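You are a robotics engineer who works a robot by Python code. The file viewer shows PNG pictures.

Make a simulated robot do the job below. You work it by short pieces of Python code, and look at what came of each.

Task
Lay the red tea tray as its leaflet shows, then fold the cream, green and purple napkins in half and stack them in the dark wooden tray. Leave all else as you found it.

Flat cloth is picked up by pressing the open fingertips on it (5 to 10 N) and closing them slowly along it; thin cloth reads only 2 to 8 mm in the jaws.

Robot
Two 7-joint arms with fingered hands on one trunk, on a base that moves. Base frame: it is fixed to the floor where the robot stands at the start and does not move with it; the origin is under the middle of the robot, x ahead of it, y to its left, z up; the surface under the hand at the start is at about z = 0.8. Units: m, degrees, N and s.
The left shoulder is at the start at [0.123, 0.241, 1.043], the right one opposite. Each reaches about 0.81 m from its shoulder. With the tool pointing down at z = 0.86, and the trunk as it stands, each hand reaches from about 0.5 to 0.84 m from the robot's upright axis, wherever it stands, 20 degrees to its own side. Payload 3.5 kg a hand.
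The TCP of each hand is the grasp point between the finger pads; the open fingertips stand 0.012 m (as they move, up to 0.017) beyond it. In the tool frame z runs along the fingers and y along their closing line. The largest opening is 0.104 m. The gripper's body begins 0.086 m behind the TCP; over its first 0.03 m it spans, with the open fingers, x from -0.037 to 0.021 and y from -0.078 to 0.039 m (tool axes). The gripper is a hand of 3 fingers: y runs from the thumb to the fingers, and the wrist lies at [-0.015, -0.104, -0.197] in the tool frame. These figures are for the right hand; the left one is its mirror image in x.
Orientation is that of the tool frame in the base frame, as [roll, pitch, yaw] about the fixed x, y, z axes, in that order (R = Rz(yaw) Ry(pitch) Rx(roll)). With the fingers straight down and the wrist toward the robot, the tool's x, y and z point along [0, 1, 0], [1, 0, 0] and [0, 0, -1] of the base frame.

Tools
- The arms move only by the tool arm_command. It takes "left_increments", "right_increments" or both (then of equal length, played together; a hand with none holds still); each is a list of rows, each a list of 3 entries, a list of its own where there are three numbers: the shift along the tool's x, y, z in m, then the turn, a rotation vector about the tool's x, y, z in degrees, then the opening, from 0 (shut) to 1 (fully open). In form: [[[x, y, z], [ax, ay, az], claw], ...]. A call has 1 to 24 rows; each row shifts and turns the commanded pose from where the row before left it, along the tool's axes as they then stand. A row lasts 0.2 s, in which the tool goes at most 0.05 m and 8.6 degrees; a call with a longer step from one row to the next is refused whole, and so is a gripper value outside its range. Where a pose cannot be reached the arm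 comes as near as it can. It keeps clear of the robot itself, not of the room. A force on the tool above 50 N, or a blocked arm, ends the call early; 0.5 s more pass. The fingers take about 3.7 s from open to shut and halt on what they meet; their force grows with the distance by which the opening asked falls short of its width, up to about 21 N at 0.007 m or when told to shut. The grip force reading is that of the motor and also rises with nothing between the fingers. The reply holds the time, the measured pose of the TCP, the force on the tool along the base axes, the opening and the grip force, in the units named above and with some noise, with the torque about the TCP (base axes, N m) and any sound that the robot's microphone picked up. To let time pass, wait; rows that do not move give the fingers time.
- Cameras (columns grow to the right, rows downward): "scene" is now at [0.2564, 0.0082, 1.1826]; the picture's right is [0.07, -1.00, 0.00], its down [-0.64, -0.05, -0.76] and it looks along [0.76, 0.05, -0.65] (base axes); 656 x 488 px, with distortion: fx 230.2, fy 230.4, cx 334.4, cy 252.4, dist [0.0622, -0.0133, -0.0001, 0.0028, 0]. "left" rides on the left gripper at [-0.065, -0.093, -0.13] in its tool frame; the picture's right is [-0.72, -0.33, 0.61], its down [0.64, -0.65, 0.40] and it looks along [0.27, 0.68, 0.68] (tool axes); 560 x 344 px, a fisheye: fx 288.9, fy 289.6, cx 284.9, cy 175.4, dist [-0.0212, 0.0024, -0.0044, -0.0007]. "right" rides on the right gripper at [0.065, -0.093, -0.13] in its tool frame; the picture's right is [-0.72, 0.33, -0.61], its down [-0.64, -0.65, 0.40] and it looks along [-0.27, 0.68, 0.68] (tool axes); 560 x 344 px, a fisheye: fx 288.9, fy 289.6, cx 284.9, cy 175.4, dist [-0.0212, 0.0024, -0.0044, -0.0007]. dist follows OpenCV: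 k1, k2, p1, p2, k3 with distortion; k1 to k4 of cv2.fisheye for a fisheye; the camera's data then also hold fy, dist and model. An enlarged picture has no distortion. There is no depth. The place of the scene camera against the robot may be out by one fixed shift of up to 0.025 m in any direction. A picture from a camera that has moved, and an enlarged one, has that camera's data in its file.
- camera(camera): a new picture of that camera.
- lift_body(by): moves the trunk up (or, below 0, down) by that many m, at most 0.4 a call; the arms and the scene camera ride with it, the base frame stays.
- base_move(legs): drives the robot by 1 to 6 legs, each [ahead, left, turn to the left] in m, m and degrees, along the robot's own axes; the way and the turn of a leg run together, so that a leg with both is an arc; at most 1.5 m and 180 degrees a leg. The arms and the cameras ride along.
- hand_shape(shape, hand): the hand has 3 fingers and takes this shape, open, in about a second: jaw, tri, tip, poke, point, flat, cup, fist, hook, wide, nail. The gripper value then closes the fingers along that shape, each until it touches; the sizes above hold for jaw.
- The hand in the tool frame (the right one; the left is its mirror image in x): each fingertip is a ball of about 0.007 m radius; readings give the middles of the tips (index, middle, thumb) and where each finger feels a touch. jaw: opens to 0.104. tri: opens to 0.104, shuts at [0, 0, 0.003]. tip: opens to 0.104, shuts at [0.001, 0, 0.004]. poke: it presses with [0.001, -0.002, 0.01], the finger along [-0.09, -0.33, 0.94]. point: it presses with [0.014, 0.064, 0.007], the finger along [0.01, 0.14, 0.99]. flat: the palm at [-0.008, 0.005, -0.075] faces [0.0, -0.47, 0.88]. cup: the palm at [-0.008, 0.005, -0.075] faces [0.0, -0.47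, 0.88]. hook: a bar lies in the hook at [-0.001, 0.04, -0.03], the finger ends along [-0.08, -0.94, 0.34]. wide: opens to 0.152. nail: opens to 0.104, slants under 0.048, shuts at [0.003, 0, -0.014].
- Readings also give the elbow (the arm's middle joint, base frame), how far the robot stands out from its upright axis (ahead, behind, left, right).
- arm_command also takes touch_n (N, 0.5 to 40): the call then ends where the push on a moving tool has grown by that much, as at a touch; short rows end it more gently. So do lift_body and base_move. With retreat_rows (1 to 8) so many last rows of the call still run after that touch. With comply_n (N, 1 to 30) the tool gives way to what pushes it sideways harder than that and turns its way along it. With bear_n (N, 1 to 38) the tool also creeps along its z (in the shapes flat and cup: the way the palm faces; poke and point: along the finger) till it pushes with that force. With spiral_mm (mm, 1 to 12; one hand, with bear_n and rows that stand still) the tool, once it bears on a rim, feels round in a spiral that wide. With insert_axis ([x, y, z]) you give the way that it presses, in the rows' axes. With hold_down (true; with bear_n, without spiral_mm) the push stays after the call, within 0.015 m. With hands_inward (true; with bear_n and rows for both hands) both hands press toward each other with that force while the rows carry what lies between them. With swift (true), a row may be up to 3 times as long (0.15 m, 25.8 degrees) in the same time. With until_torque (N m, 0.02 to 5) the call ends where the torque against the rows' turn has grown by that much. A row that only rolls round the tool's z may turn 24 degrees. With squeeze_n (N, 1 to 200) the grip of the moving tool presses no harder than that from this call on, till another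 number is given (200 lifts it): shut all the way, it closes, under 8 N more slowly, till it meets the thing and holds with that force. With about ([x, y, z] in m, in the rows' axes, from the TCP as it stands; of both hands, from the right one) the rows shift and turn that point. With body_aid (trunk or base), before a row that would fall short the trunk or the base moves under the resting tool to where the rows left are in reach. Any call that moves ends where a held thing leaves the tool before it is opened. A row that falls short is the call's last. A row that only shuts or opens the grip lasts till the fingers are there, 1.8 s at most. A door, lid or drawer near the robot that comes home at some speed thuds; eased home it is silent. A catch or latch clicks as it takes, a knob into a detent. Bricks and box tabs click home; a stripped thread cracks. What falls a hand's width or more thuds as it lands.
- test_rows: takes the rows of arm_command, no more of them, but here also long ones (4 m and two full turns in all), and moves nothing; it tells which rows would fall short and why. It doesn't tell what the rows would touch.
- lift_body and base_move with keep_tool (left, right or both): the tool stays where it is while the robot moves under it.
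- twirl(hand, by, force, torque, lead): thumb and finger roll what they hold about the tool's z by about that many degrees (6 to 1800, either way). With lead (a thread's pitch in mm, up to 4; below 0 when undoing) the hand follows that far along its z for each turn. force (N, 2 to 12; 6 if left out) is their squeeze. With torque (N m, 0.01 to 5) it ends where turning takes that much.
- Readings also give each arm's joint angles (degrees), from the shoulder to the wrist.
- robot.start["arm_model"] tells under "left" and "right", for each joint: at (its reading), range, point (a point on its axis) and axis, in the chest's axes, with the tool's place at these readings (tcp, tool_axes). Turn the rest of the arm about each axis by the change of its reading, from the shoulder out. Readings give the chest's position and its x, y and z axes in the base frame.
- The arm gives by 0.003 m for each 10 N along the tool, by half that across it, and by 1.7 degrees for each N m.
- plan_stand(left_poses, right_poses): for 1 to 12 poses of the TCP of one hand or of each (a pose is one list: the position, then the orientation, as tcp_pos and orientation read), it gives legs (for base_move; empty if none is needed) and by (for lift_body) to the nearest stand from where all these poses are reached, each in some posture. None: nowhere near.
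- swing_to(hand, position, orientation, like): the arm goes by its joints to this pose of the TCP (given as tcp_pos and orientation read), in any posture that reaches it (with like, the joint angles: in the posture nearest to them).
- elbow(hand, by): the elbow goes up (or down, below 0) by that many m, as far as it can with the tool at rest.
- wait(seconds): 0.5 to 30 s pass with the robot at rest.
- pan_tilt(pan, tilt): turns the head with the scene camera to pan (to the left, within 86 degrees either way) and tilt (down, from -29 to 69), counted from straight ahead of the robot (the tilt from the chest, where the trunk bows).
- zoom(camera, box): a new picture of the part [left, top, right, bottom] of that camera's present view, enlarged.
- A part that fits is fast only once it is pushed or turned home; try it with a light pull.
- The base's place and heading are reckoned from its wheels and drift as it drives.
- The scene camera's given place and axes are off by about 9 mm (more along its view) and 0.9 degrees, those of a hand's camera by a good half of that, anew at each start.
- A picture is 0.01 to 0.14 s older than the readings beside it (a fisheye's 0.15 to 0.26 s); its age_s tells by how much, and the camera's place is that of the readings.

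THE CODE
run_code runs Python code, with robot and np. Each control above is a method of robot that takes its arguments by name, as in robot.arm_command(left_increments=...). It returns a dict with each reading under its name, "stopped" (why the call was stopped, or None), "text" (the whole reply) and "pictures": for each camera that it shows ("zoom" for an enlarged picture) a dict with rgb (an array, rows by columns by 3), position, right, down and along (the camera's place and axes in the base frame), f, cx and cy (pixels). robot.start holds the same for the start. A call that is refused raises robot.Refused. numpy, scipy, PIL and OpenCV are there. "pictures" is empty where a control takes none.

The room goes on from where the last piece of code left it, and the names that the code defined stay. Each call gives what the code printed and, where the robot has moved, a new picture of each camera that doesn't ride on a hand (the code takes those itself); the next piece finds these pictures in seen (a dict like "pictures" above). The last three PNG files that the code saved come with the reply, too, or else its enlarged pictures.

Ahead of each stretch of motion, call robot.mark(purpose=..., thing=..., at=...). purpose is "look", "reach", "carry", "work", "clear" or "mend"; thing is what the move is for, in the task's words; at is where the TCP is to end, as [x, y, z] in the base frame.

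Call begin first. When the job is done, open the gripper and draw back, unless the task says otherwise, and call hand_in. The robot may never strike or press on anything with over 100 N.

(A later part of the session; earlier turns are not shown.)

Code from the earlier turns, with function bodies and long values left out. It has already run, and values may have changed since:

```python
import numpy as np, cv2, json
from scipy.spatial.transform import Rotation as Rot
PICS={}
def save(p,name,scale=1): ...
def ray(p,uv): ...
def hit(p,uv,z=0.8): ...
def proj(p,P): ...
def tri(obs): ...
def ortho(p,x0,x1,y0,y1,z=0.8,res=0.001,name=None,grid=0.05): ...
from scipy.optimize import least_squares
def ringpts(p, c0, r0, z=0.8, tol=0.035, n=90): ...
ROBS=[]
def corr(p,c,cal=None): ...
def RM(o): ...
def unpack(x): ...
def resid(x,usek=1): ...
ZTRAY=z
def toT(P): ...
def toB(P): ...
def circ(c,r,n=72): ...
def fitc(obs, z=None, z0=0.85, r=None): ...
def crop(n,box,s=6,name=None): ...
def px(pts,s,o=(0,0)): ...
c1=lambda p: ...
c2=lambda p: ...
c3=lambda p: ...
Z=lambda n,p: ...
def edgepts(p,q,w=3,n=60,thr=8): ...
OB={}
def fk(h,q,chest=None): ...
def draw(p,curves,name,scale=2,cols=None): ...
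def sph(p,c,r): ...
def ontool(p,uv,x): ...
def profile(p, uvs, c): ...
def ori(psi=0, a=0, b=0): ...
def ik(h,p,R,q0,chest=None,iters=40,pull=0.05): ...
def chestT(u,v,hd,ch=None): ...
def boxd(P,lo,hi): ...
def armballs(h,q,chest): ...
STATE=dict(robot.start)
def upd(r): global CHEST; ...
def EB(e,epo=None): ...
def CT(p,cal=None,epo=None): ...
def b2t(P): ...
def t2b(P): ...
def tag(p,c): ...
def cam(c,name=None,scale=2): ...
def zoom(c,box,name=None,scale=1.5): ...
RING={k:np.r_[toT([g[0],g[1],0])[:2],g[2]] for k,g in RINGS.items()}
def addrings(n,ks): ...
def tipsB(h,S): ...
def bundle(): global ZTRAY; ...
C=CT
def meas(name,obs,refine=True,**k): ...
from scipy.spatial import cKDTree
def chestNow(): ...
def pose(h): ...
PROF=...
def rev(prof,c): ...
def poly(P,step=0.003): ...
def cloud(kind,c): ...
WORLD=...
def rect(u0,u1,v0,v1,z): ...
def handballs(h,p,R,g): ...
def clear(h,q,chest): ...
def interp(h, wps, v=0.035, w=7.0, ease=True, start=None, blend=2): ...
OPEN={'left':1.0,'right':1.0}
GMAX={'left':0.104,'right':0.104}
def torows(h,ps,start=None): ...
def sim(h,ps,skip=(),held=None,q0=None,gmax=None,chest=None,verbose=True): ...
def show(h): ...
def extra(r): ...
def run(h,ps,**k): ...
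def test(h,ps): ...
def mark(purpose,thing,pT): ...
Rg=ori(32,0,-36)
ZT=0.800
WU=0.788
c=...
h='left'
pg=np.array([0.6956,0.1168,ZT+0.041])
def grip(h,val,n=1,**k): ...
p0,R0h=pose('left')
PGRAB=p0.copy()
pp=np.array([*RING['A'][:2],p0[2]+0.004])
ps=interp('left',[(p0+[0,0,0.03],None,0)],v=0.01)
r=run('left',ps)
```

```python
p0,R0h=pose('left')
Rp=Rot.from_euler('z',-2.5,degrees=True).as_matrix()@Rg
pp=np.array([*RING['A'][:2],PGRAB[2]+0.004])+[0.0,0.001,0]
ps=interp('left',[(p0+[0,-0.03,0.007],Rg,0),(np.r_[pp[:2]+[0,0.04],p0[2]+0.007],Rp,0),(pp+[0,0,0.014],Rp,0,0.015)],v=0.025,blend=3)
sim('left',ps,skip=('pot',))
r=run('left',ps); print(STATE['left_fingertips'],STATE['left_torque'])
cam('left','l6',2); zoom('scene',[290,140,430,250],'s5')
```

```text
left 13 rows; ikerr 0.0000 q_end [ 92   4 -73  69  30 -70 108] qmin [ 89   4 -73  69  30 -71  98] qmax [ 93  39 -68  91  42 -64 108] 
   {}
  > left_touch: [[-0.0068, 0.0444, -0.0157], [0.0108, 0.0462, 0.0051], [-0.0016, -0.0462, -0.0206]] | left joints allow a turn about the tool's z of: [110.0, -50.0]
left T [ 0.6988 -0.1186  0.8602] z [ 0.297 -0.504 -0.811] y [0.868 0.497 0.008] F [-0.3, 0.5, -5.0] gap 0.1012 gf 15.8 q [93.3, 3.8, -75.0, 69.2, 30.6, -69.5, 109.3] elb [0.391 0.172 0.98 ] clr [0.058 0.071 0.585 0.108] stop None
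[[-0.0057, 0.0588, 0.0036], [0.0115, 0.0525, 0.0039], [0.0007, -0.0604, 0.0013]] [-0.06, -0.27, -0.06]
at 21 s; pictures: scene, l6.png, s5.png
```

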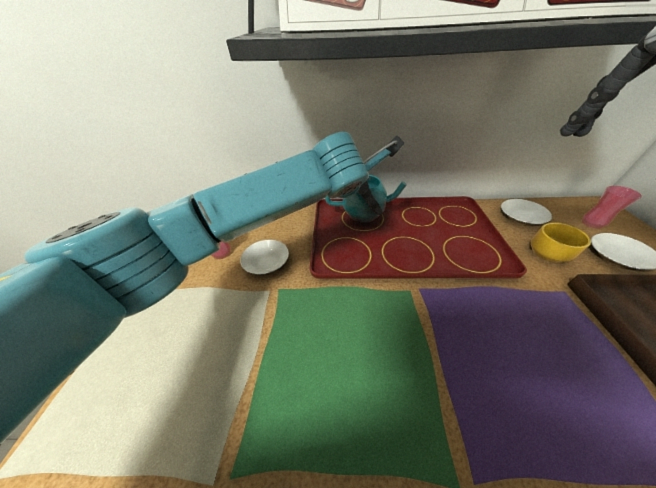

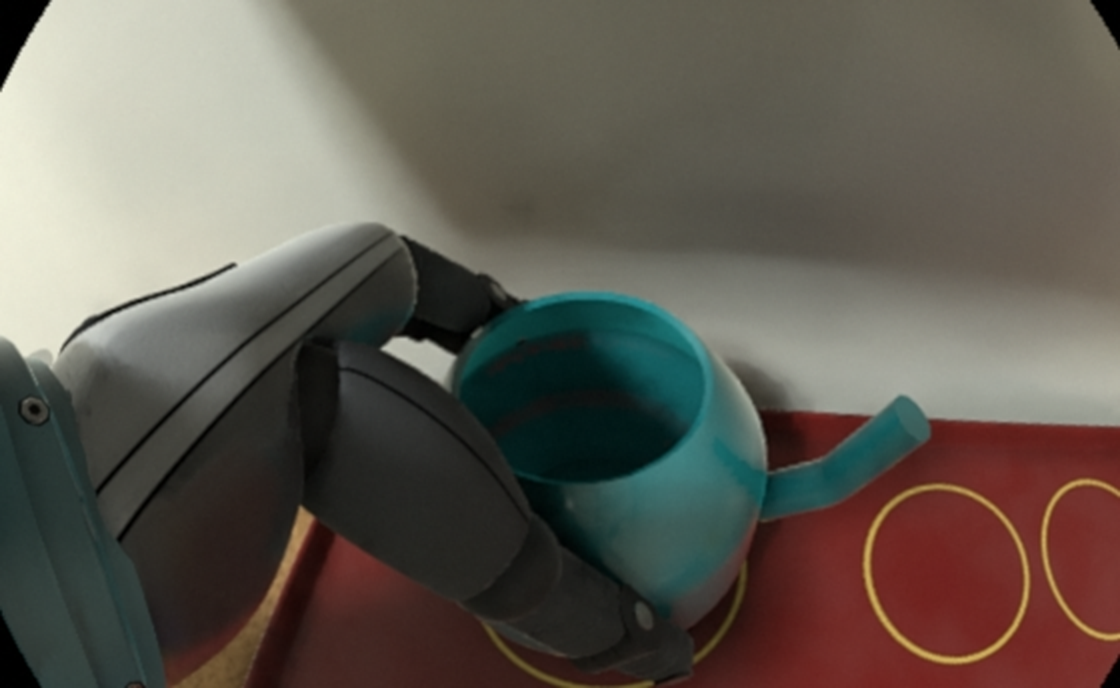

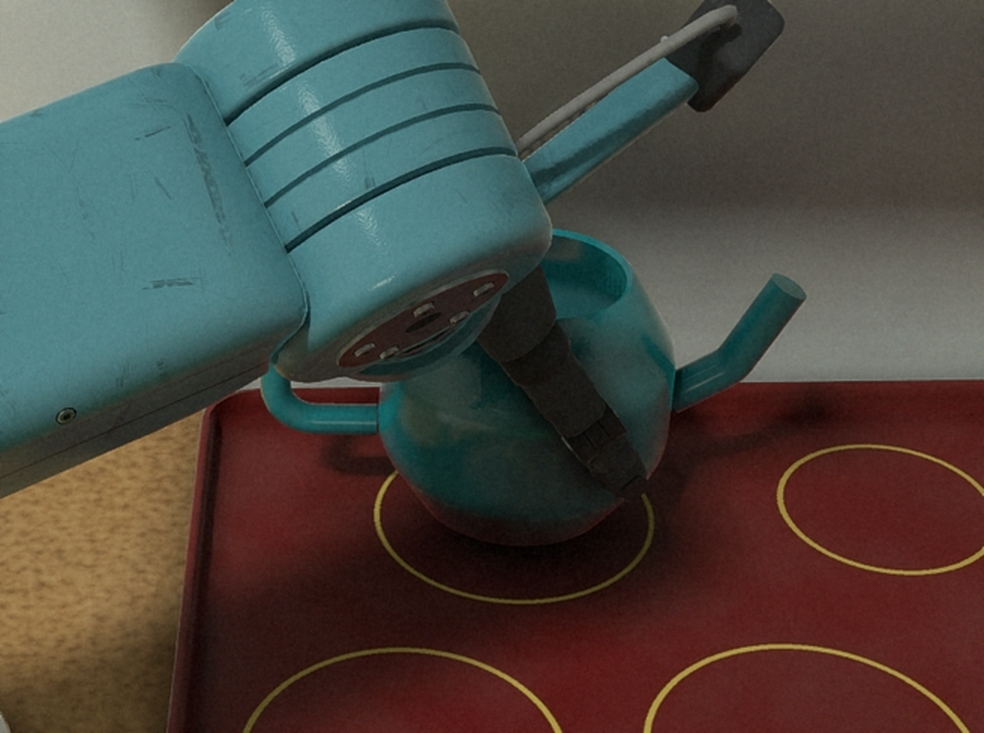

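```python
addrings('l6','ABC'); addrings('l5','A'); addrings('l3','A'); bundle()
meas('pot_h',[(C('l6'),px([(462,385),(707,390),(590,300),(565,480),(660,455),(670,322)],2))],r=0.0293,z0=0.9)
meas('pot_l3',[(C('l3'),px([(456,385),(698,380),(585,295),(560,476),(655,448),(660,317)],2))],r=0.0293,z0=0.886)
print('spout',tri([(C('l6'),px([912,416],2)),(C('s5'),px([788,286],1.5))]))
```

```text
l6 A none
l6 B 90 [-1.5385 -3.196  -0.2954] 0.0
l6 C 55 [-1.5436 -2.6185 -0.2384] 0.0
l5 A 50 [-0.1992 -2.9653  0.5969] 0.0001
l3 A 46 [-1.6954  2.8449 -0.7873] 0.0001
rms 0.37304730501530564 z 0.8020156241520946
scene [-0.7874 -0.8686  0.8255] [-4.5321  1.8922 -1.9114  3.4729 -1.2695 -9.3681]
left [ 0.2117 -0.2716  0.5733] [ 0.522  -1.2394  5.212 ]
right [-0.4581  0.157  -0.2099] [1.1339 7.6053 5.7575]
[[ 0.7005 -0.1208  0.0516]
 [ 0.7017 -0.262   0.0393]
 [ 0.7012 -0.3553  0.0413]
 [ 0.572  -0.0747  0.0525]
 [ 0.5713 -0.2058  0.0525]
 [ 0.5706 -0.3366  0.0525]] {0: (array([0., 0.]), np.float64(23.6)), 1: (array([-0.0003, -0.0014]), np.float64(23.374725755622247))}
pot_h      [ 0.7011 -0.1208  0.8998] r 0.0293 e 0.0002 | manual [ 0.7015 -0.121   0.8994  0.0293]
pot_l3     [0.6984 0.117  0.8817] r 0.0293 e 0.0001 | manual [0.6989 0.1169 0.881  0.0293]
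spout (array([ 0.7007, -0.2056,  0.8946]), [0.0007103731682381383, 0.0007103731682379448])
at 21 s; pictures: none, as the robot has not moved
```

```python
import time
p=cam('left','l6b',2); a=PICS['l6']
print(p['position'],a['position'],p['along'],a['along'],p['age_s'],a['age_s'])
n0=len(ROBS); addrings('l6b','BC'); addrings('l6','BC'); del ROBS[n0:]
addrings('s5','AB'); del ROBS[n0:]
for n in ('l2','l3','l5','l0','l1'): addrings(n,'A')
del ROBS[n0:]
```

```text
[0.6129 0.1085 1.0036] [0.6129 0.1085 1.0036] [ 0.557   0.4451 -0.7013] [ 0.557   0.4451 -0.7013] 0.236 0.236
l6b B 90 [-0.5272 -1.216  -0.146 ] 0.0
l6b C 55 [-0.5539 -1.0647 -0.0102] 0.0
l6 B 90 [-0.5267 -1.215  -0.1467] 0.0
l6 C 55 [-0.5534 -1.061  -0.0122] 0.0
s5 A 40 [0.0924 0.4289 0.0675] 0.0
s5 B 70 [-0.1247  0.8636 -0.0134] 0.0
l2 A 64 [1.0339 0.1397 0.1327] 0.0001
l3 A 46 [-1.5492  3.3407 -0.6228] 0.0001
l5 A 51 [-0.1101 -2.3162  0.7113] 0.0001
l0 A 90 [ 0.0406 -0.2792 -0.2082] 0.0001
l1 A 90 [-0.1833 -0.1568 -0.064 ] 0.0001
at 21 s; pictures: l6b.png
```

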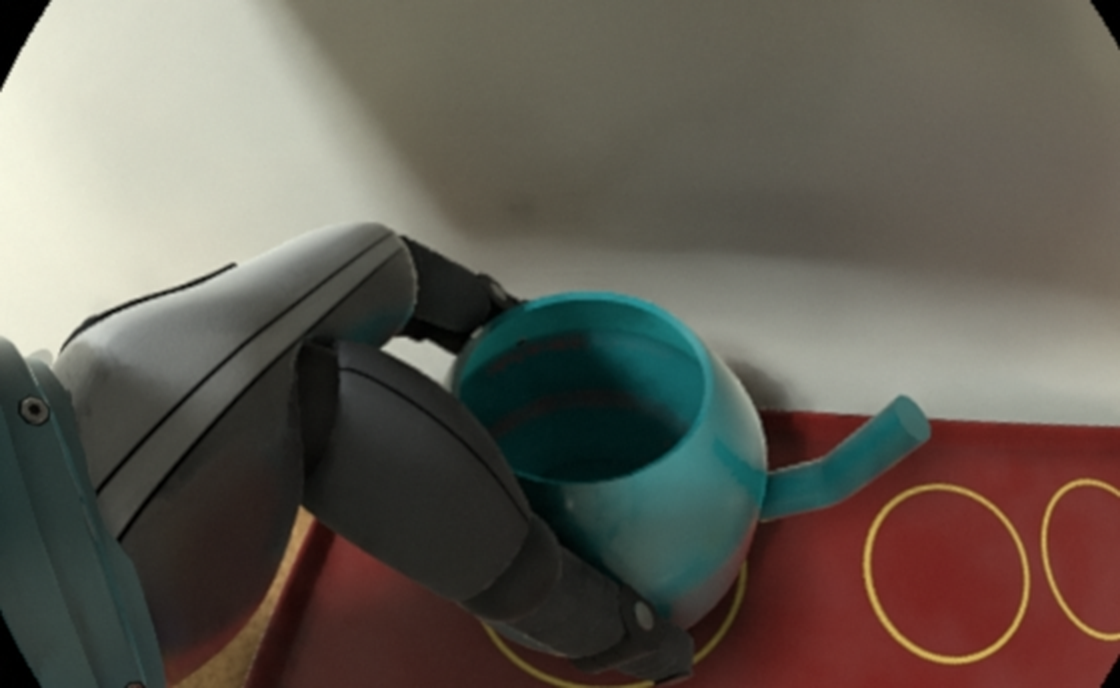

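```python
ROBS[:]=[o for o in ROBS if o[0] not in('l3','l5')]
p0,R0h=pose('left')
ps=interp('left',[(p0+[0,0,-0.024],None,0)],v=0.004,blend=1)
r=run('left',ps,touch_n=4)
print(pose('left')[0][2]-PGRAB[2])
```

```text
> left_touch: [[-0.0071, 0.0454, -0.0154], [0.0098, 0.0458, 0.0052], [-0.0016, -0.0498, -0.0198]] | left joints allow a turn about the tool's z of: [110.0, -50.0] | stopped in row 6 (left hand): the force on the tool changed by as much as was asked; the commanded pose now lies on the row's line, as far along as the tool got
left T [ 0.6997 -0.1177  0.8473] z [ 0.3   -0.504 -0.81 ] y [0.867 0.499 0.01 ] F [-0.2, 0.9, -2.4] gap 0.0933 gf 15.1 q [91.8, 3.8, -75.3, 68.8, 29.2, -68.3, 109.7] elb [0.388 0.172 0.973] clr [0.071 0.07  0.586 0.094] stop stopped in row 6 (left hand): the force on the tool changed by as much as was asked; the commanded pose now lies on the row's line, as far along as the tool got
0.0044000000000000705
at 23 s; pictures: scene
```

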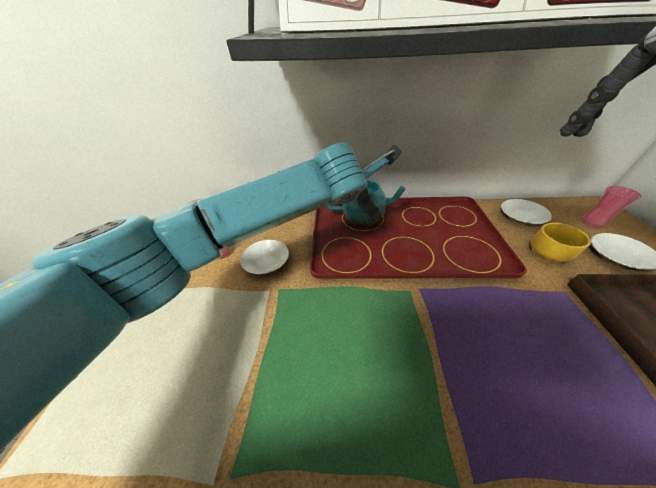

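```python
WORLD['pot']=('pot',[0.701,-0.120,ZT+0.004])
p0,R0h=pose('left')
pe=np.array([0.655,0.10,0.925])
mark('clear','teapot',pe)
r=grip('left',0.82)
ps=interp('left',[(p0-R0h[:,2]*0.075,Rp,0.82,0.025),(pe,ori(30,0,-40),0.82)],v=0.04); ps+=[ps[-1]]
sim('left',ps)
r=run('left',ps)
mark('reach','strainer',[0.692,0.275,0.845])
r=upd(robot.hand_shape(shape='tip',hand='left')); GMAX['left']=0.104; OPEN['left']=1.0; extra(r); print(STATE['left_fingertips'],STATE['left_finger_gap'])
cam('left','l7',2); zoom('scene',[175,95,325,240],'s6'); zoom('scene',[310,160,430,250],'s7')
```

```text
> left_mean force: [-0.42, 0.85, -1.85] | right_mean force: [-0.34, 0.05, 0.15] | left joints allow a turn about the tool's z of: [110.0, -50.0]
left T [ 0.6997 -0.1187  0.8473] z [ 0.298 -0.505 -0.81 ] y [0.867 0.498 0.008] F [-0.2, 0.9, -1.4] gap 0.1256 gf 0.1 q [91.9, 3.6, -75.2, 68.5, 29.2, -68.3, 109.6] elb [0.389 0.17  0.973] clr [0.07  0.07  0.585 0.095] stop None
  tips [[-0.0064, 0.0688, -0.0041], [0.0103, 0.069, -0.0021], [-0.0003, -0.0692, -0.0045]]
left 10 rows; ikerr 0.0000 q_end [ 89  44 -62 104  45 -70 100] qmin [ 89   5 -74  71  30 -77 100] qmax [ 95  44 -62 104  45 -70 109] 
   {'pot': (0.0109, 0), 'shelf': (0.0199, 7), 'backwall': (0.0233, 0), 'redrim': (0.0284, 0)}
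  > left joints allow a turn about the tool's z of: [50.0, -120.0]
left T [0.6555 0.1004 0.9244] z [ 0.313 -0.557 -0.769] y [ 0.869  0.494 -0.004] F [0.0, 0.1, -1.2] gap 0.1256 gf 0.1 q [90.5, 44.4, -63.6, 103.7, 45.7, -69.1, 100.1] elb [0.321 0.372 0.989] clr [0.023 0.116 0.814 0.135] stop None
[[0.0003, 0.0573, 0.0014], [0.0086, -0.0034, -0.0436], [0.0003, -0.0596, 0.0022]] 0.0983
at 28 s; pictures: scene, l7.png, s6.png, s7.png
```

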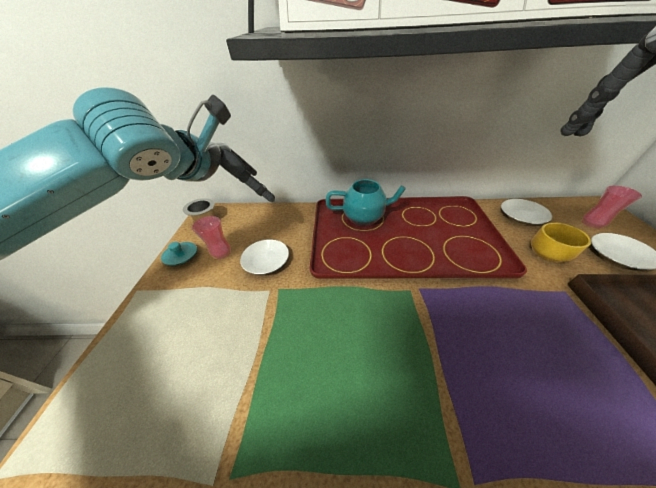

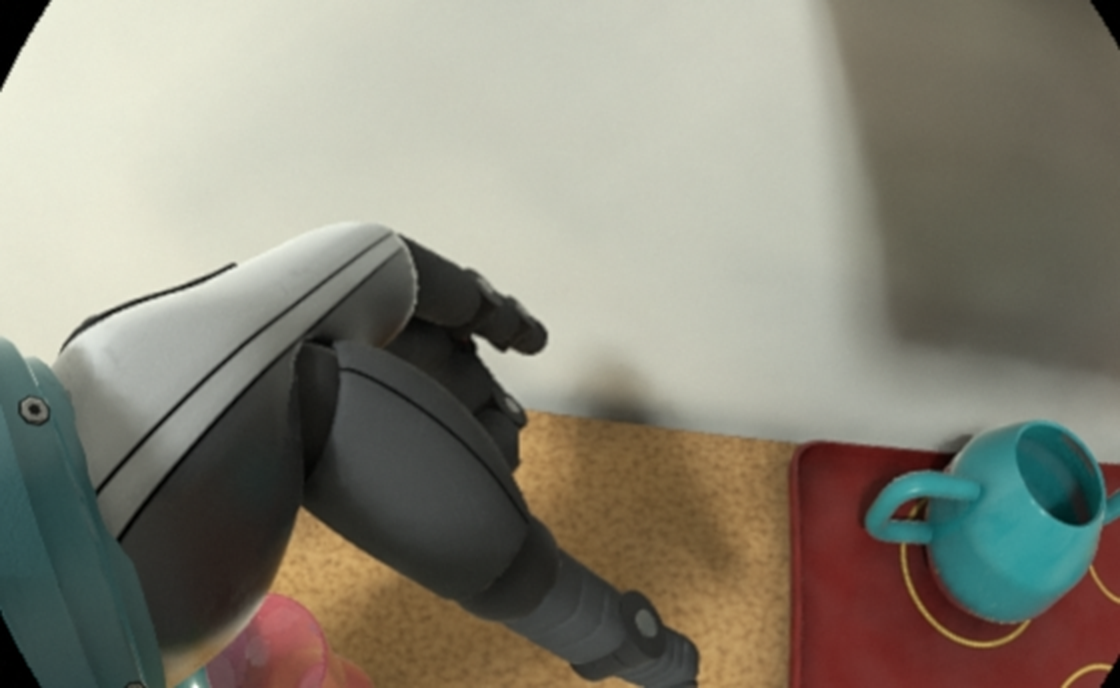

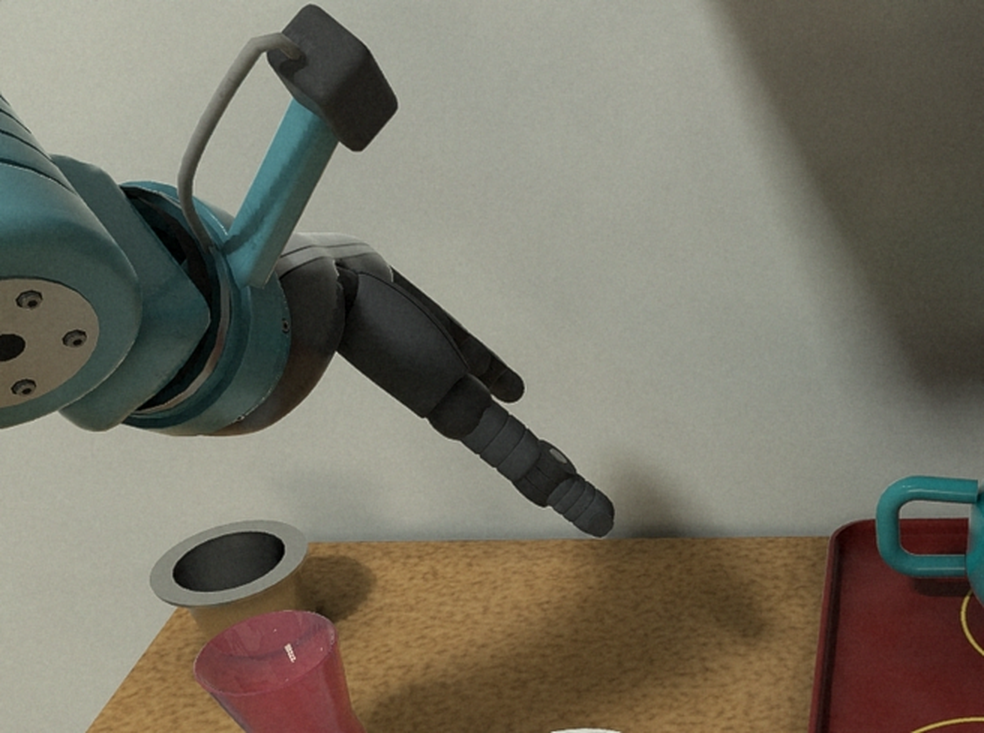

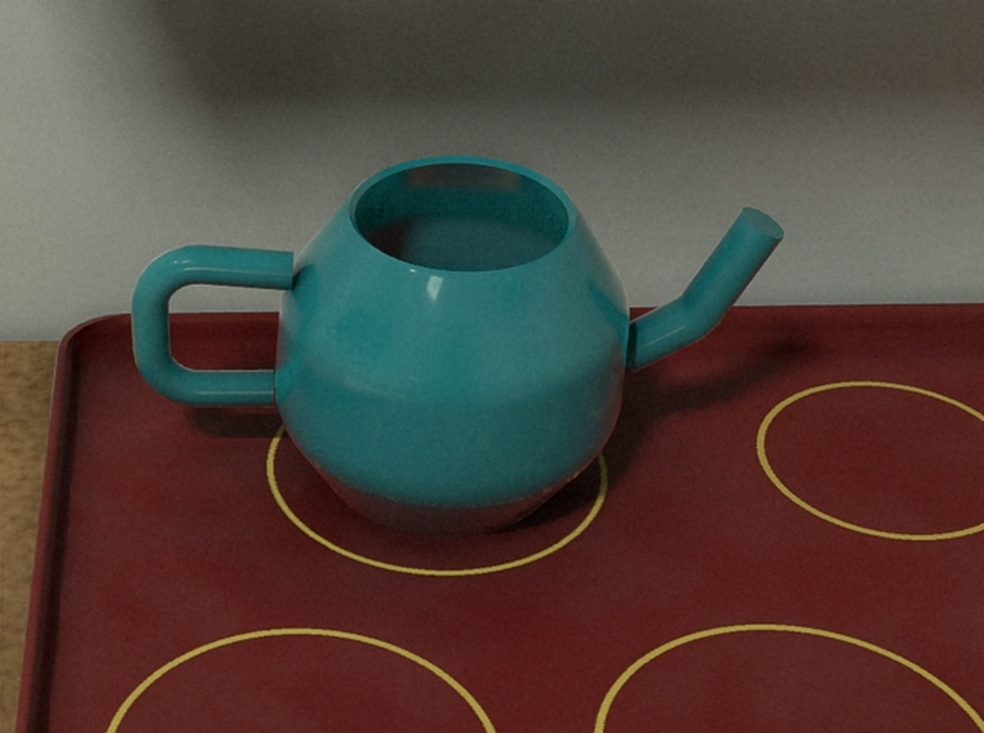

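```python
ZPRIOR=0.8035
addrings('l7','A'); addrings('s7','A'); bundle()
print('shelf R',tri([(C('s0'),(504,82)),(C('s1'),(451,320.5)),(C('s2'),(189.5,20.5))]),'L',tri([(C('s4'),px((466,121),2)),(C('l1'),px((135,8),1.5))]))
meas('potA',[Z('s7',[(355,215),(570,217),(460,162),(462,271)]),(C('l7'),px([(1017,450),(1103,490),(1040,427),(1080,526)],2))])
meas('potA2',[Z('s7',[(355,215),(570,217),(460,162),(462,271)])],r=0.0293,z0=0.888)
meas('strainer',[Z('s3a',[(364,222),(605,195),(500,146),(460,273),(400,172),(560,250)]),Z('s4c',[(300,215),(485,118),(375,259),(520,221),(370,148)]),Z('s6',[(149,579),(308,544),(258,519),(195,604)])],refine=False)
meas('strain_in',[Z('s3a',[(398,218),(568,202),(497,163),(470,255)]),Z('s4c',[(339,207),(527,170),(470,137),(390,238)]),Z('s6',[(172,573),(285,549),(250,532),(205,591)])])
SHAPE={'left':'tip','right':'jaw'}
def handballs(h,p,R,g):
    sx=1 if h=='right' else -1; c=max(0.104-g,0); w=max(g-0.104,0); ty=g/2+0.007; tz=0.003-w*0.3; B=[]
    for j,(x0,x1,ex) in enumerate(((0.006,0.012,0),(-0.011,-0.016,0.004))):
        if SHAPE[h]=='tip' and j==0: x0=0
        J=[(x0,ty,tz),((3*x0+x1)/4,ty+ex-0.004+c*0.12-w*0.1,tz-0.016),((x0+x1)/2,0.046+ex-c*0.15+w*0.3,-0.037-w*0.2),(x1,0.032,-0.08)]
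        if SHAPE[h]=='tip' and j==1: J=[(-0.0086,-0.003,-0.0436),(-0.01,0.01,-0.034),(-0.012,0.034,-0.04),(x1,0.032,-0.08)]
        P=poly(J,0.008); B+=[(x,r) for x,r in zip(P,np.linspace(0.007,0.012,len(P)))]
    P=poly([(0,-ty,tz),(0,-ty+0.006-c*0.15,tz-0.021),(0,-0.041+c*0.12-w*0.25,-0.052),(0,-0.024,-0.088)],0.008); B+=[(x,r) for x,r in zip(P,np.linspace(0.0075,0.016,len(P)))]
    P=np.array([b[0] for b in B])*[sx,1,1]; return P@R.T+p,np.array([b[1] for b in B])
SHELF=([0.567,-0.475,1.119],[0.8,0.065,1.14])
q=STATE['left_joint angles']; tp=cKDTree(cloud('pot',np.array(WORLD['pot'][1])))
for b in (-45,-50,-55):
    for psi in (0,10,20,30,40,50):
        R=ori(psi,0,b); q,ep,er=ik('left',np.array([0.701,-0.12,0.943]),R,q,chestNow(),pull=0.02)
        Hh,rh=handballs('left',np.array([0.701,-0.12,0.891]),R,0.085)
        print(b,psi,np.round(q).astype(int),np.round(clear('left',q,chestNow()),3),'pot %.3f wall %.3f'%((tp.query(Hh)[0]-rh).min(),(WU-Hh[:,0]-rh).min()))
```

```text
l7 A 32 [-0.4449  0.7895 -0.0691] 0.0
s7 A 42 [0.0682 0.4715 0.1057] 0.0
rms 0.3382529949796593 z 0.8032874814623505
scene [-0.7816 -0.8792  0.8183] [-4.4816  1.9681 -2.2895  3.5956 -1.1458 -9.3239]
left [ 0.2816 -0.1715  0.5239] [-0.041  -0.3727  4.8476]
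right [-0.4502  0.1099 -0.2269] [0.9451 7.3427 5.1601]
[[ 0.6992 -0.1204  0.0514]
 [ 0.7004 -0.2613  0.0392]
 [ 0.6999 -0.3543  0.0411]
 [ 0.5709 -0.0745  0.0523]
 [ 0.5703 -0.2053  0.0523]
 [ 0.5696 -0.3357  0.0523]] {0: (array([0., 0.]), np.float64(23.6)), 1: (array([-0.0003, -0.0014]), np.float64(23.37517717266641))}
shelf R (array([ 0.5739, -0.4767,  1.1222]), [0.0010759774274562849, 0.00078563151303467, 0.00030205018470182555]) L (array([0.5866, 0.0674, 1.1221]), [0.0007727345567776065, 0.0007727345567774415])
potA       [ 0.6998 -0.1212  0.889 ] r 0.0297 e 0.0005 | manual [ 0.6993 -0.1211  0.8894  0.0295]
potA2      [ 0.6975 -0.121   0.8904] r 0.0293 e 0.0003 | manual [ 0.6966 -0.1212  0.8912  0.0293]
strainer   [0.6961 0.2772 0.844 ] r 0.0346 e 0.0008 | manual [0.6961 0.2772 0.844  0.0346]
strain_in  [0.7006 0.2815 0.8409] r 0.0250 e 0.0007 | manual [0.6978 0.2793 0.8427 0.0247]
-45 0 [ 97  11 -65  63  66 -50  64] [-0.005  0.035  0.661  0.151] pot 0.007 wall 0.031
-45 10 [ 98  12 -68  70  52 -54  85] [-0.005  0.048  0.643  0.151] pot 0.007 wall 0.031
-45 20 [ 98  10 -69  74  41 -61 101] [-0.002  0.061  0.624  0.149] pot 0.007 wall 0.033
-45 30 [ 97   7 -70  75  32 -70 112] [0.004 0.074 0.605 0.149] pot 0.007 wall 0.036
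-45 40 [ 98   3 -70  74  26 -79 121] [0.004 0.086 0.586 0.149] pot 0.007 wall 0.041
-45 50 [ 98  -3 -70  69  21 -87 128] [0.004 0.098 0.568 0.151] pot 0.007 wall 0.047
-50 0 [ 96  13 -65  65  69 -46  65] [0.009 0.035 0.674 0.142] pot 0.007 wall 0.031
-50 10 [ 96  14 -68  73  52 -49  88] [0.009 0.049 0.656 0.141] pot 0.007 wall 0.031
-50 20 [ 95  12 -68  77  38 -57 104] [0.009 0.063 0.636 0.136] pot 0.007 wall 0.033
-50 30 [ 94   9 -68  79  28 -67 115] [0.009 0.077 0.616 0.132] pot 0.007 wall 0.036
-50 40 [ 94   4 -68  78  21 -77 124] [0.009 0.09  0.596 0.129] pot 0.007 wall 0.041
-50 50 [ 94  -2 -67  73  14 -86 130] [0.009 0.102 0.576 0.13 ] pot 0.007 wall 0.046
-55 0 [ 94  14 -65  66  71 -41  65] [0.015 0.035 0.686 0.132] pot 0.004 wall 0.031
-55 10 [ 93  15 -67  74  51 -45  90] [0.015 0.05  0.668 0.128] pot 0.004 wall 0.031
-55 20 [ 91  13 -66  79  35 -54 107] [0.015 0.065 0.648 0.119] pot 0.004 wall 0.033
-55 30 [ 90  10 -65  82  23 -65 118] [0.015 0.079 0.627 0.111] pot 0.004 wall 0.036
-55 40 [ 89   5 -64  81  14 -75 125] [0.015 0.093 0.605 0.106] pot 0.004 wall 0.041
-55 50 [ 88  -1 -64  77   6 -84 131] [0.015 0.106 0.584 0.104] pot 0.005 wall 0.046
at 28 s; pictures: none, as the robot has not moved
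```

```python
WORLD['pot']=('pot',[0.6995,-0.121,ZT+0.004]); WORLD['strainer']=('strainer',[0.696,0.277,ZT]); SHELF=([0.571,-0.478,1.121],[0.8,0.07,1.14])
PROF['strainer']=[(0.023,0),(0.026,0.042),(0.0346,0.042),(0.0346,0.044)]
Rg=ori(15,0,-54); pg=np.array([0.696,0.277,0.845])
pre=pg+[0,0,0.025]-Rg[:,2]*0.03
ps=interp('left',[(np.array([0.68,0.24,0.925]),ori(20,0,-50),0.9),(pre,Rg,0.88)],v=0.04); ps+=[ps[-1]]
q=sim('left',ps); sim('left',interp('left',[(pg,Rg,0.86)],start=ps[-1],v=0.01),q0=q); test('left',ps)
r=run('left',ps); print(STATE['left_fingertips'])
cam('left','l8',2); zoom('left',[230,170,400,330],'l8z'); zoom('scene',[130,150,250,250],'s8')
```

```text
left 8 rows; ikerr 0.0000 q_end [ 77  56 -49  64 107 -46  22] qmin [ 77  47 -62  64  48 -65  22] qmax [ 89  59 -49 103 107 -42  97] 
   {'shelf': (0.0371, 0), 'backwall': (0.0397, 7)}
left 6 rows; ikerr 0.0000 q_end [ 72  52 -47  64 105 -42  21] qmin [ 72  52 -48  64 105 -46  21] qmax [ 77  55 -47  64 107 -42  22] 
   {'strainer': (0.0047, 5), 'backwall': (0.0344, 5), 'table': (0.0357, 5)}
every row is in reach
left fingertips at the last pose, as now bent (base frame): [[0.559, 0.586, 0.887], [0.486, 0.581, 0.907], [0.467, 0.513, 0.887]]
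  > left joints allow a turn about the tool's z of: [40.0, -80.0]
left T [0.6889 0.3012 0.8885] z [ 0.214 -0.779 -0.589] y [0.965 0.261 0.005] F [1.2, 0.6, -1.0] gap 0.0928 gf 0.0 q [76.7, 55.6, -47.7, 64.8, 106.3, -45.9, 21.9] elb [0.265 0.417 0.966] clr [0.267 0.07  0.953 0.11 ] stop None
[[-0.0003, 0.049, 0.0051], [0.0091, -0.0035, -0.0472], [-0.0011, -0.0547, 0.0029]]
at 30 s; pictures: scene, l8.png, l8z.png, s8.png
```

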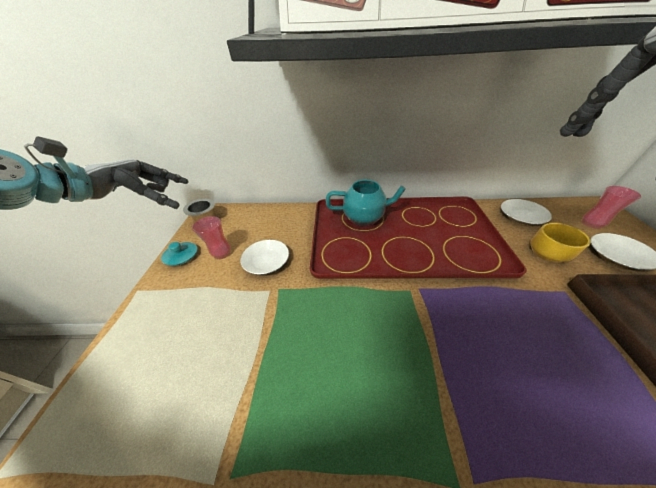

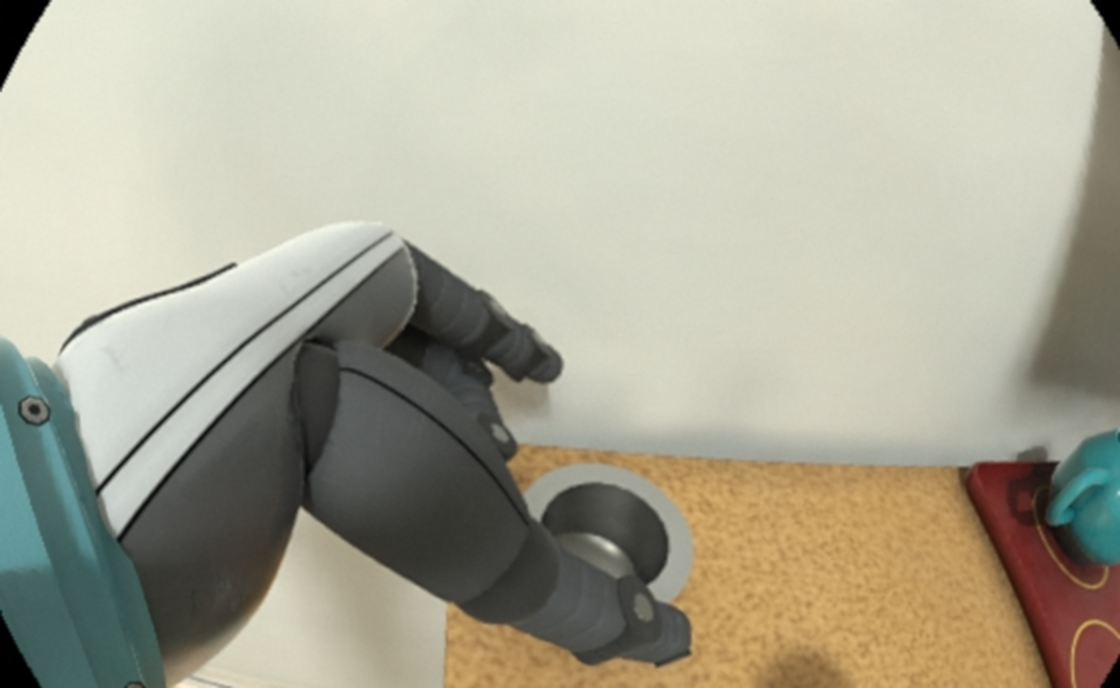

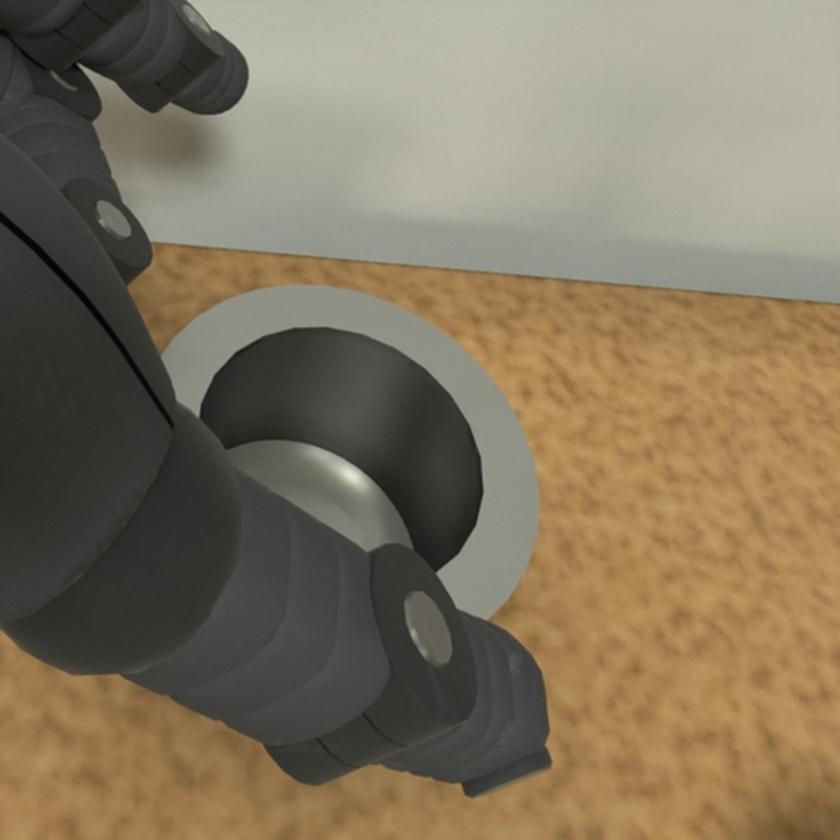

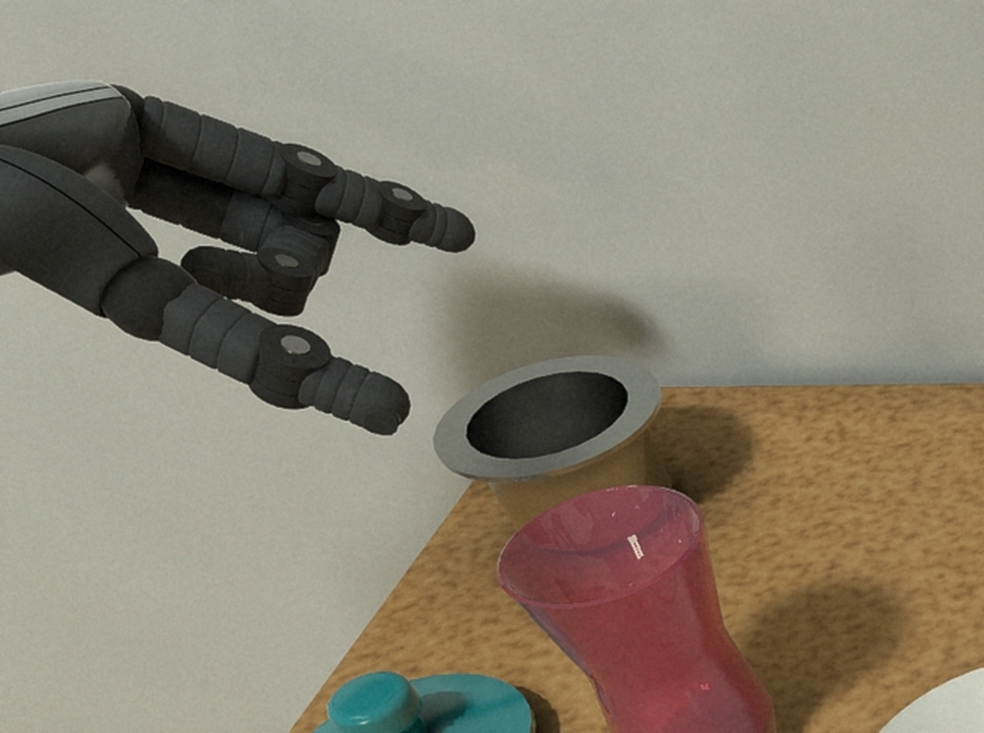

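```python
p0,R0h=pose('left')
def totool(X): return (np.array(X)-p0)@R0h
for nm,a,b in [('mid DIP cap',(286,260),(113,219)),('idx DIP cap',(402,194),(196,18)),('thumb IP cap',(295,344),(428,628)),('idx tip',(452,230),(217,82)),('thumb tip',(382,404),(505,700))]:
    X,e=tri([(C('s8'),px(a,1.5)),(C('l8z'),px(b,1.5))]); print(nm,totool(X),np.round(e,4))
meas('strainer',[Z('s8',[(433,440),(662,392),(600,355),(490,478),(600,448),(500,378)]),Z('l8z',[(165,350),(305,284),(440,328),(540,505),(505,600),(510,405)])],refine=False)
meas('strain_in',[Z('s8',[(467,430),(628,398),(585,371),(510,459)]),Z('l8z',[(200,412),(315,327),(420,362),(483,485),(450,560)])],refine=False)
q=OB['strainer']
for z in (0.800,0.802): print(fitc([Z('l8z',[(230,447),(280,439),(350,462),(400,515),(413,545)])],z=z))
print('table edge',hit(C('l8z'),px([(155,243),(838,302)],1.5),0.8),hit(C('l8'),px([(447,605),(444,685)],2),0.8))
```

```text
mid DIP cap [ 0.0008  0.0043 -0.0309] [0.0006 0.0006]
idx DIP cap [-0.0107  0.045  -0.0098] [0.0006 0.0006]
thumb IP cap [-0.0106 -0.0518 -0.0197] [0.0006 0.0006]
idx tip [-0.0026  0.0473  0.0055] [0.001 0.001]
thumb tip [-0.003  -0.0547  0.0035] [0.0004 0.0004]
strainer   [0.6977 0.28   0.8427] r 0.0344 e 0.0010 | manual [0.6977 0.28   0.8427 0.0344]
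strain_in  [0.6979 0.2799 0.8427] r 0.0247 e 0.0004 | manual [0.6979 0.2799 0.8427 0.0247]
(array([0.7012, 0.2785, 0.8   , 0.025 ]), 1.682686106584964e-05)
(array([0.7001, 0.2791, 0.802 , 0.0248]), 1.6670628468845912e-05)
table edge [[0.777  0.3041 0.8   ]
 [0.7761 0.1221 0.8   ]] [[0.6862 0.3361 0.8   ]
 [0.6514 0.3364 0.8   ]]
at 30 s; pictures: none, as the robot has not moved
```

```python
WORLD['strainer']=('strainer',[0.6976,0.281,ZT-0.002])
Rg=ori(15,0,-53); pg=np.array([0.6976,0.281,0.8412])+Rg[:,1]*0.002
mark('reach','strainer',pg)
ps=interp('left',[(pg,Rg,0.84)],v=0.012); ps+=[ps[-1]]; sim('left',ps)
r=run('left',ps)
zoom('scene',[140,160,250,250],'s9')
r=grip('left',0,n=2,squeeze_n=7)
zoom('left',[200,130,370,300],'l9z'); zoom('scene',[140,160,250,250],'s10')
```

```text
left 7 rows; ikerr 0.0000 q_end [ 73  51 -47  62 104 -43  19] qmin [ 73  51 -48  62 104 -46  19] qmax [ 76  55 -47  64 106 -43  22] 
   {'strainer': (0.0034, 6), 'backwall': (0.0319, 6), 'table': (0.0319, 6)}
  > left joints allow a turn about the tool's z of: [40.0, -80.0]
left T [0.7    0.2817 0.841 ] z [ 0.208 -0.77  -0.603] y [ 0.965  0.264 -0.003] F [0.3, 0.3, -1.3] gap 0.0884 gf 0.0 q [73.5, 51.0, -48.2, 61.7, 104.6, -42.4, 19.4] elb [0.277 0.401 0.946] clr [0.265 0.058 0.949 0.065] stop None
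  > left_mean force: [0.3, 0.24, -1.29] | left_touch: [[-0.0029, 0.0329, -0.0012], [0.0153, 0.0179, -0.0258], [0.0, -0.0277, -0.0012]] | right_mean force: [-0.61, 0.09, -0.19] | left joints allow a turn about the tool's z of: [40.0, -80.0]
left T [0.7001 0.2814 0.8412] z [ 0.207 -0.77  -0.603] y [ 0.965  0.262 -0.003] F [0.4, 0.3, -1.3] gap 0.0561 gf 7.3 q [73.5, 51.0, -48.2, 61.7, 104.6, -42.4, 19.4] elb [0.277 0.401 0.947] clr [0.265 0.058 0.949 0.065] stop None
  tips [[-0.0005, 0.0359, 0.0043], [0.0095, -0.0033, -0.055], [-0.0001, -0.0335, 0.003]]
at 34 s; pictures: scene, s9.png, l9z.png, s10.png
```

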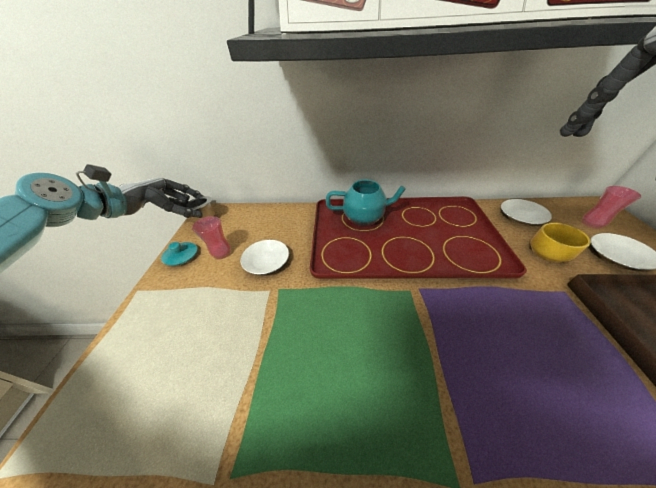

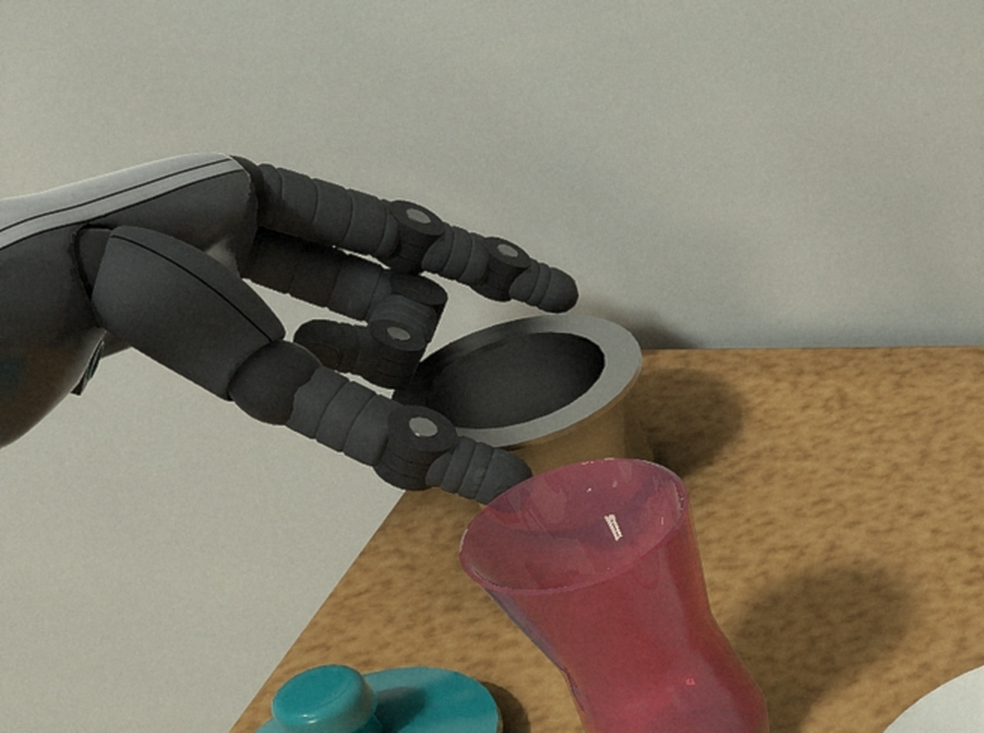

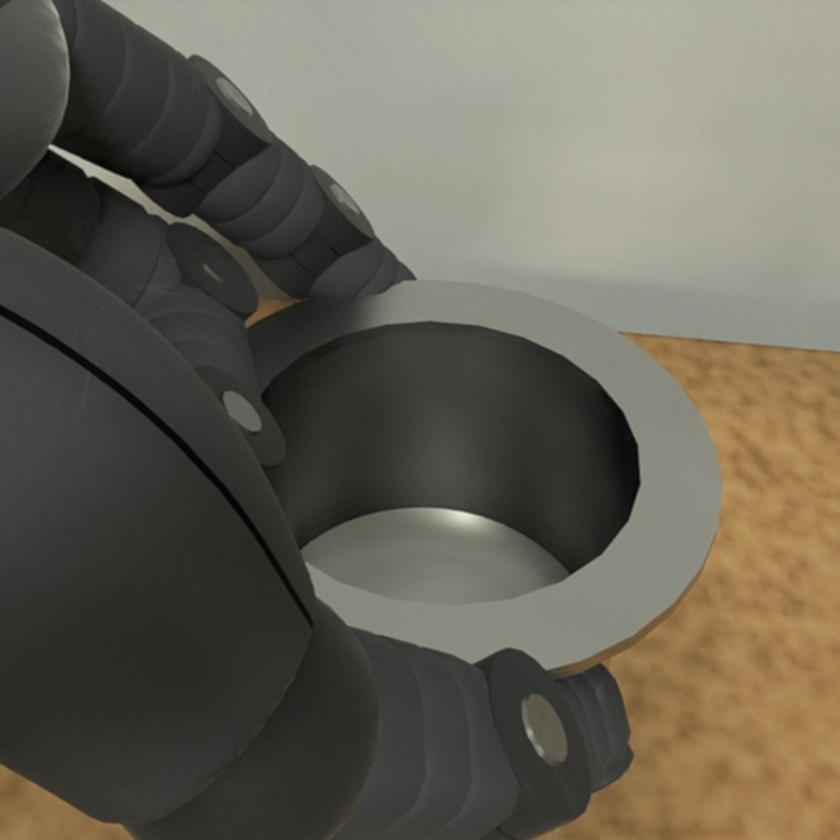

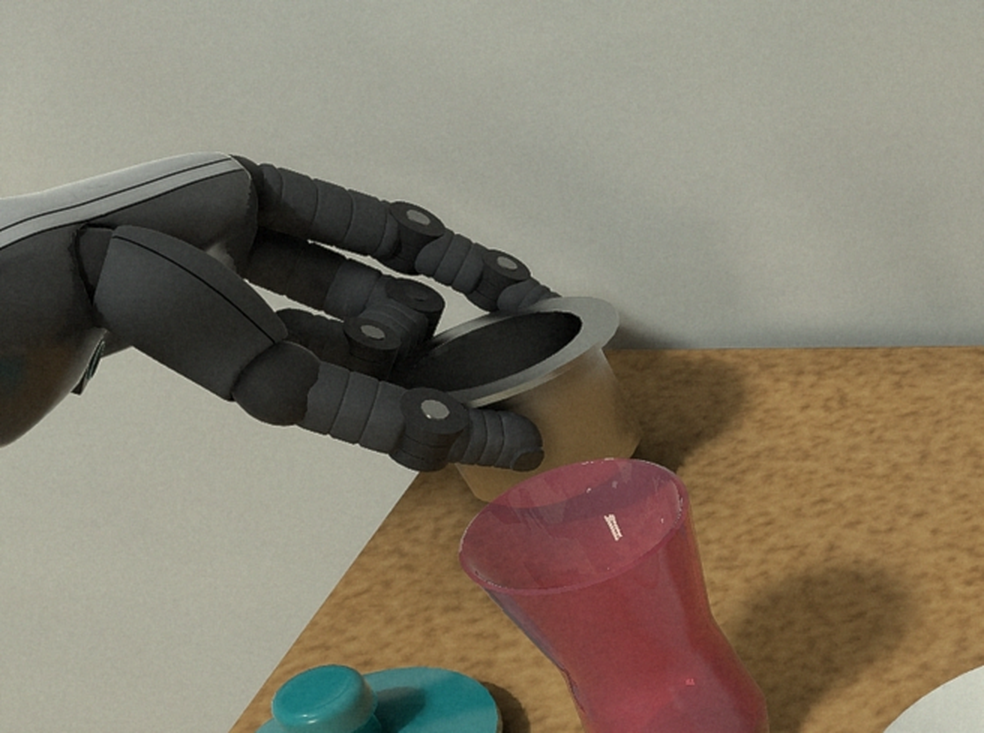

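```python
def fit3(obs,c0,rs):
    # obs: (pic,uv,index of radius) ; tilted concentric coplanar circles
    def nrm(q): n=np.array([q[3],q[4],1.]); return n/np.linalg.norm(n)
    def f(q):
        n=nrm(q); out=[]
        for p,uv,i in obs:
            d=ray(p,uv); o=p['position']; X=o+d*(((q[:3]-o)@n)/(d@n))[:,None]; out.append(np.linalg.norm(X-q[:3],axis=1)-rs[i])
        return np.concatenate(out)
    s=least_squares(f,np.r_[c0,0,0],x_scale=[.01,.01,.01,.1,.1]); return s.x[:3],nrm(s.x),np.std(s.fun)
ob=[(*Z('l9z',[(420,280),(560,303),(670,372),(721,485),(690,580),(600,652),(300,303)]),0),(*Z('l9z',[(432,321),(545,346),(640,462),(610,548),(450,605),(310,567),(300,357)]),1),
(*Z('s10',[(570,296),(619,320),(575,358),(500,390),(490,315)]),0),(*Z('s10',[(545,311),(582,326),(520,368),(450,390),(470,330)]),1)]
c,n,e=fit3(ob,[0.698,0.28,0.845],[0.0344,0.0247]); p0,R0h=pose('left')
print(c,n,np.degrees(np.arccos(n[2])),e,'tool',(c-p0)@R0h,n@R0h)
ob=[(*Z('s9',[(570,313),(642,362),(600,405),(500,446)]),0),(*Z('s9',[(545,332),(605,362),(550,412),(470,430),(420,360)]),1)]
print(fit3(ob,[0.698,0.28,0.845],[0.0344,0.0247]))
```

```text
[0.6999 0.2837 0.8514] [0.1326 0.1268 0.983 ] 10.570574315255094 0.0011052909403206782 tool [-0.0068  0.0003 -0.008 ] [-0.7316  0.158  -0.6632]
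(array([0.6168, 0.2273, 0.8979]), array([ 0.088 , -0.0214,  0.9959]), np.float64(0.0005537716177172777))
at 34 s; pictures: none, as the robot has not moved
```

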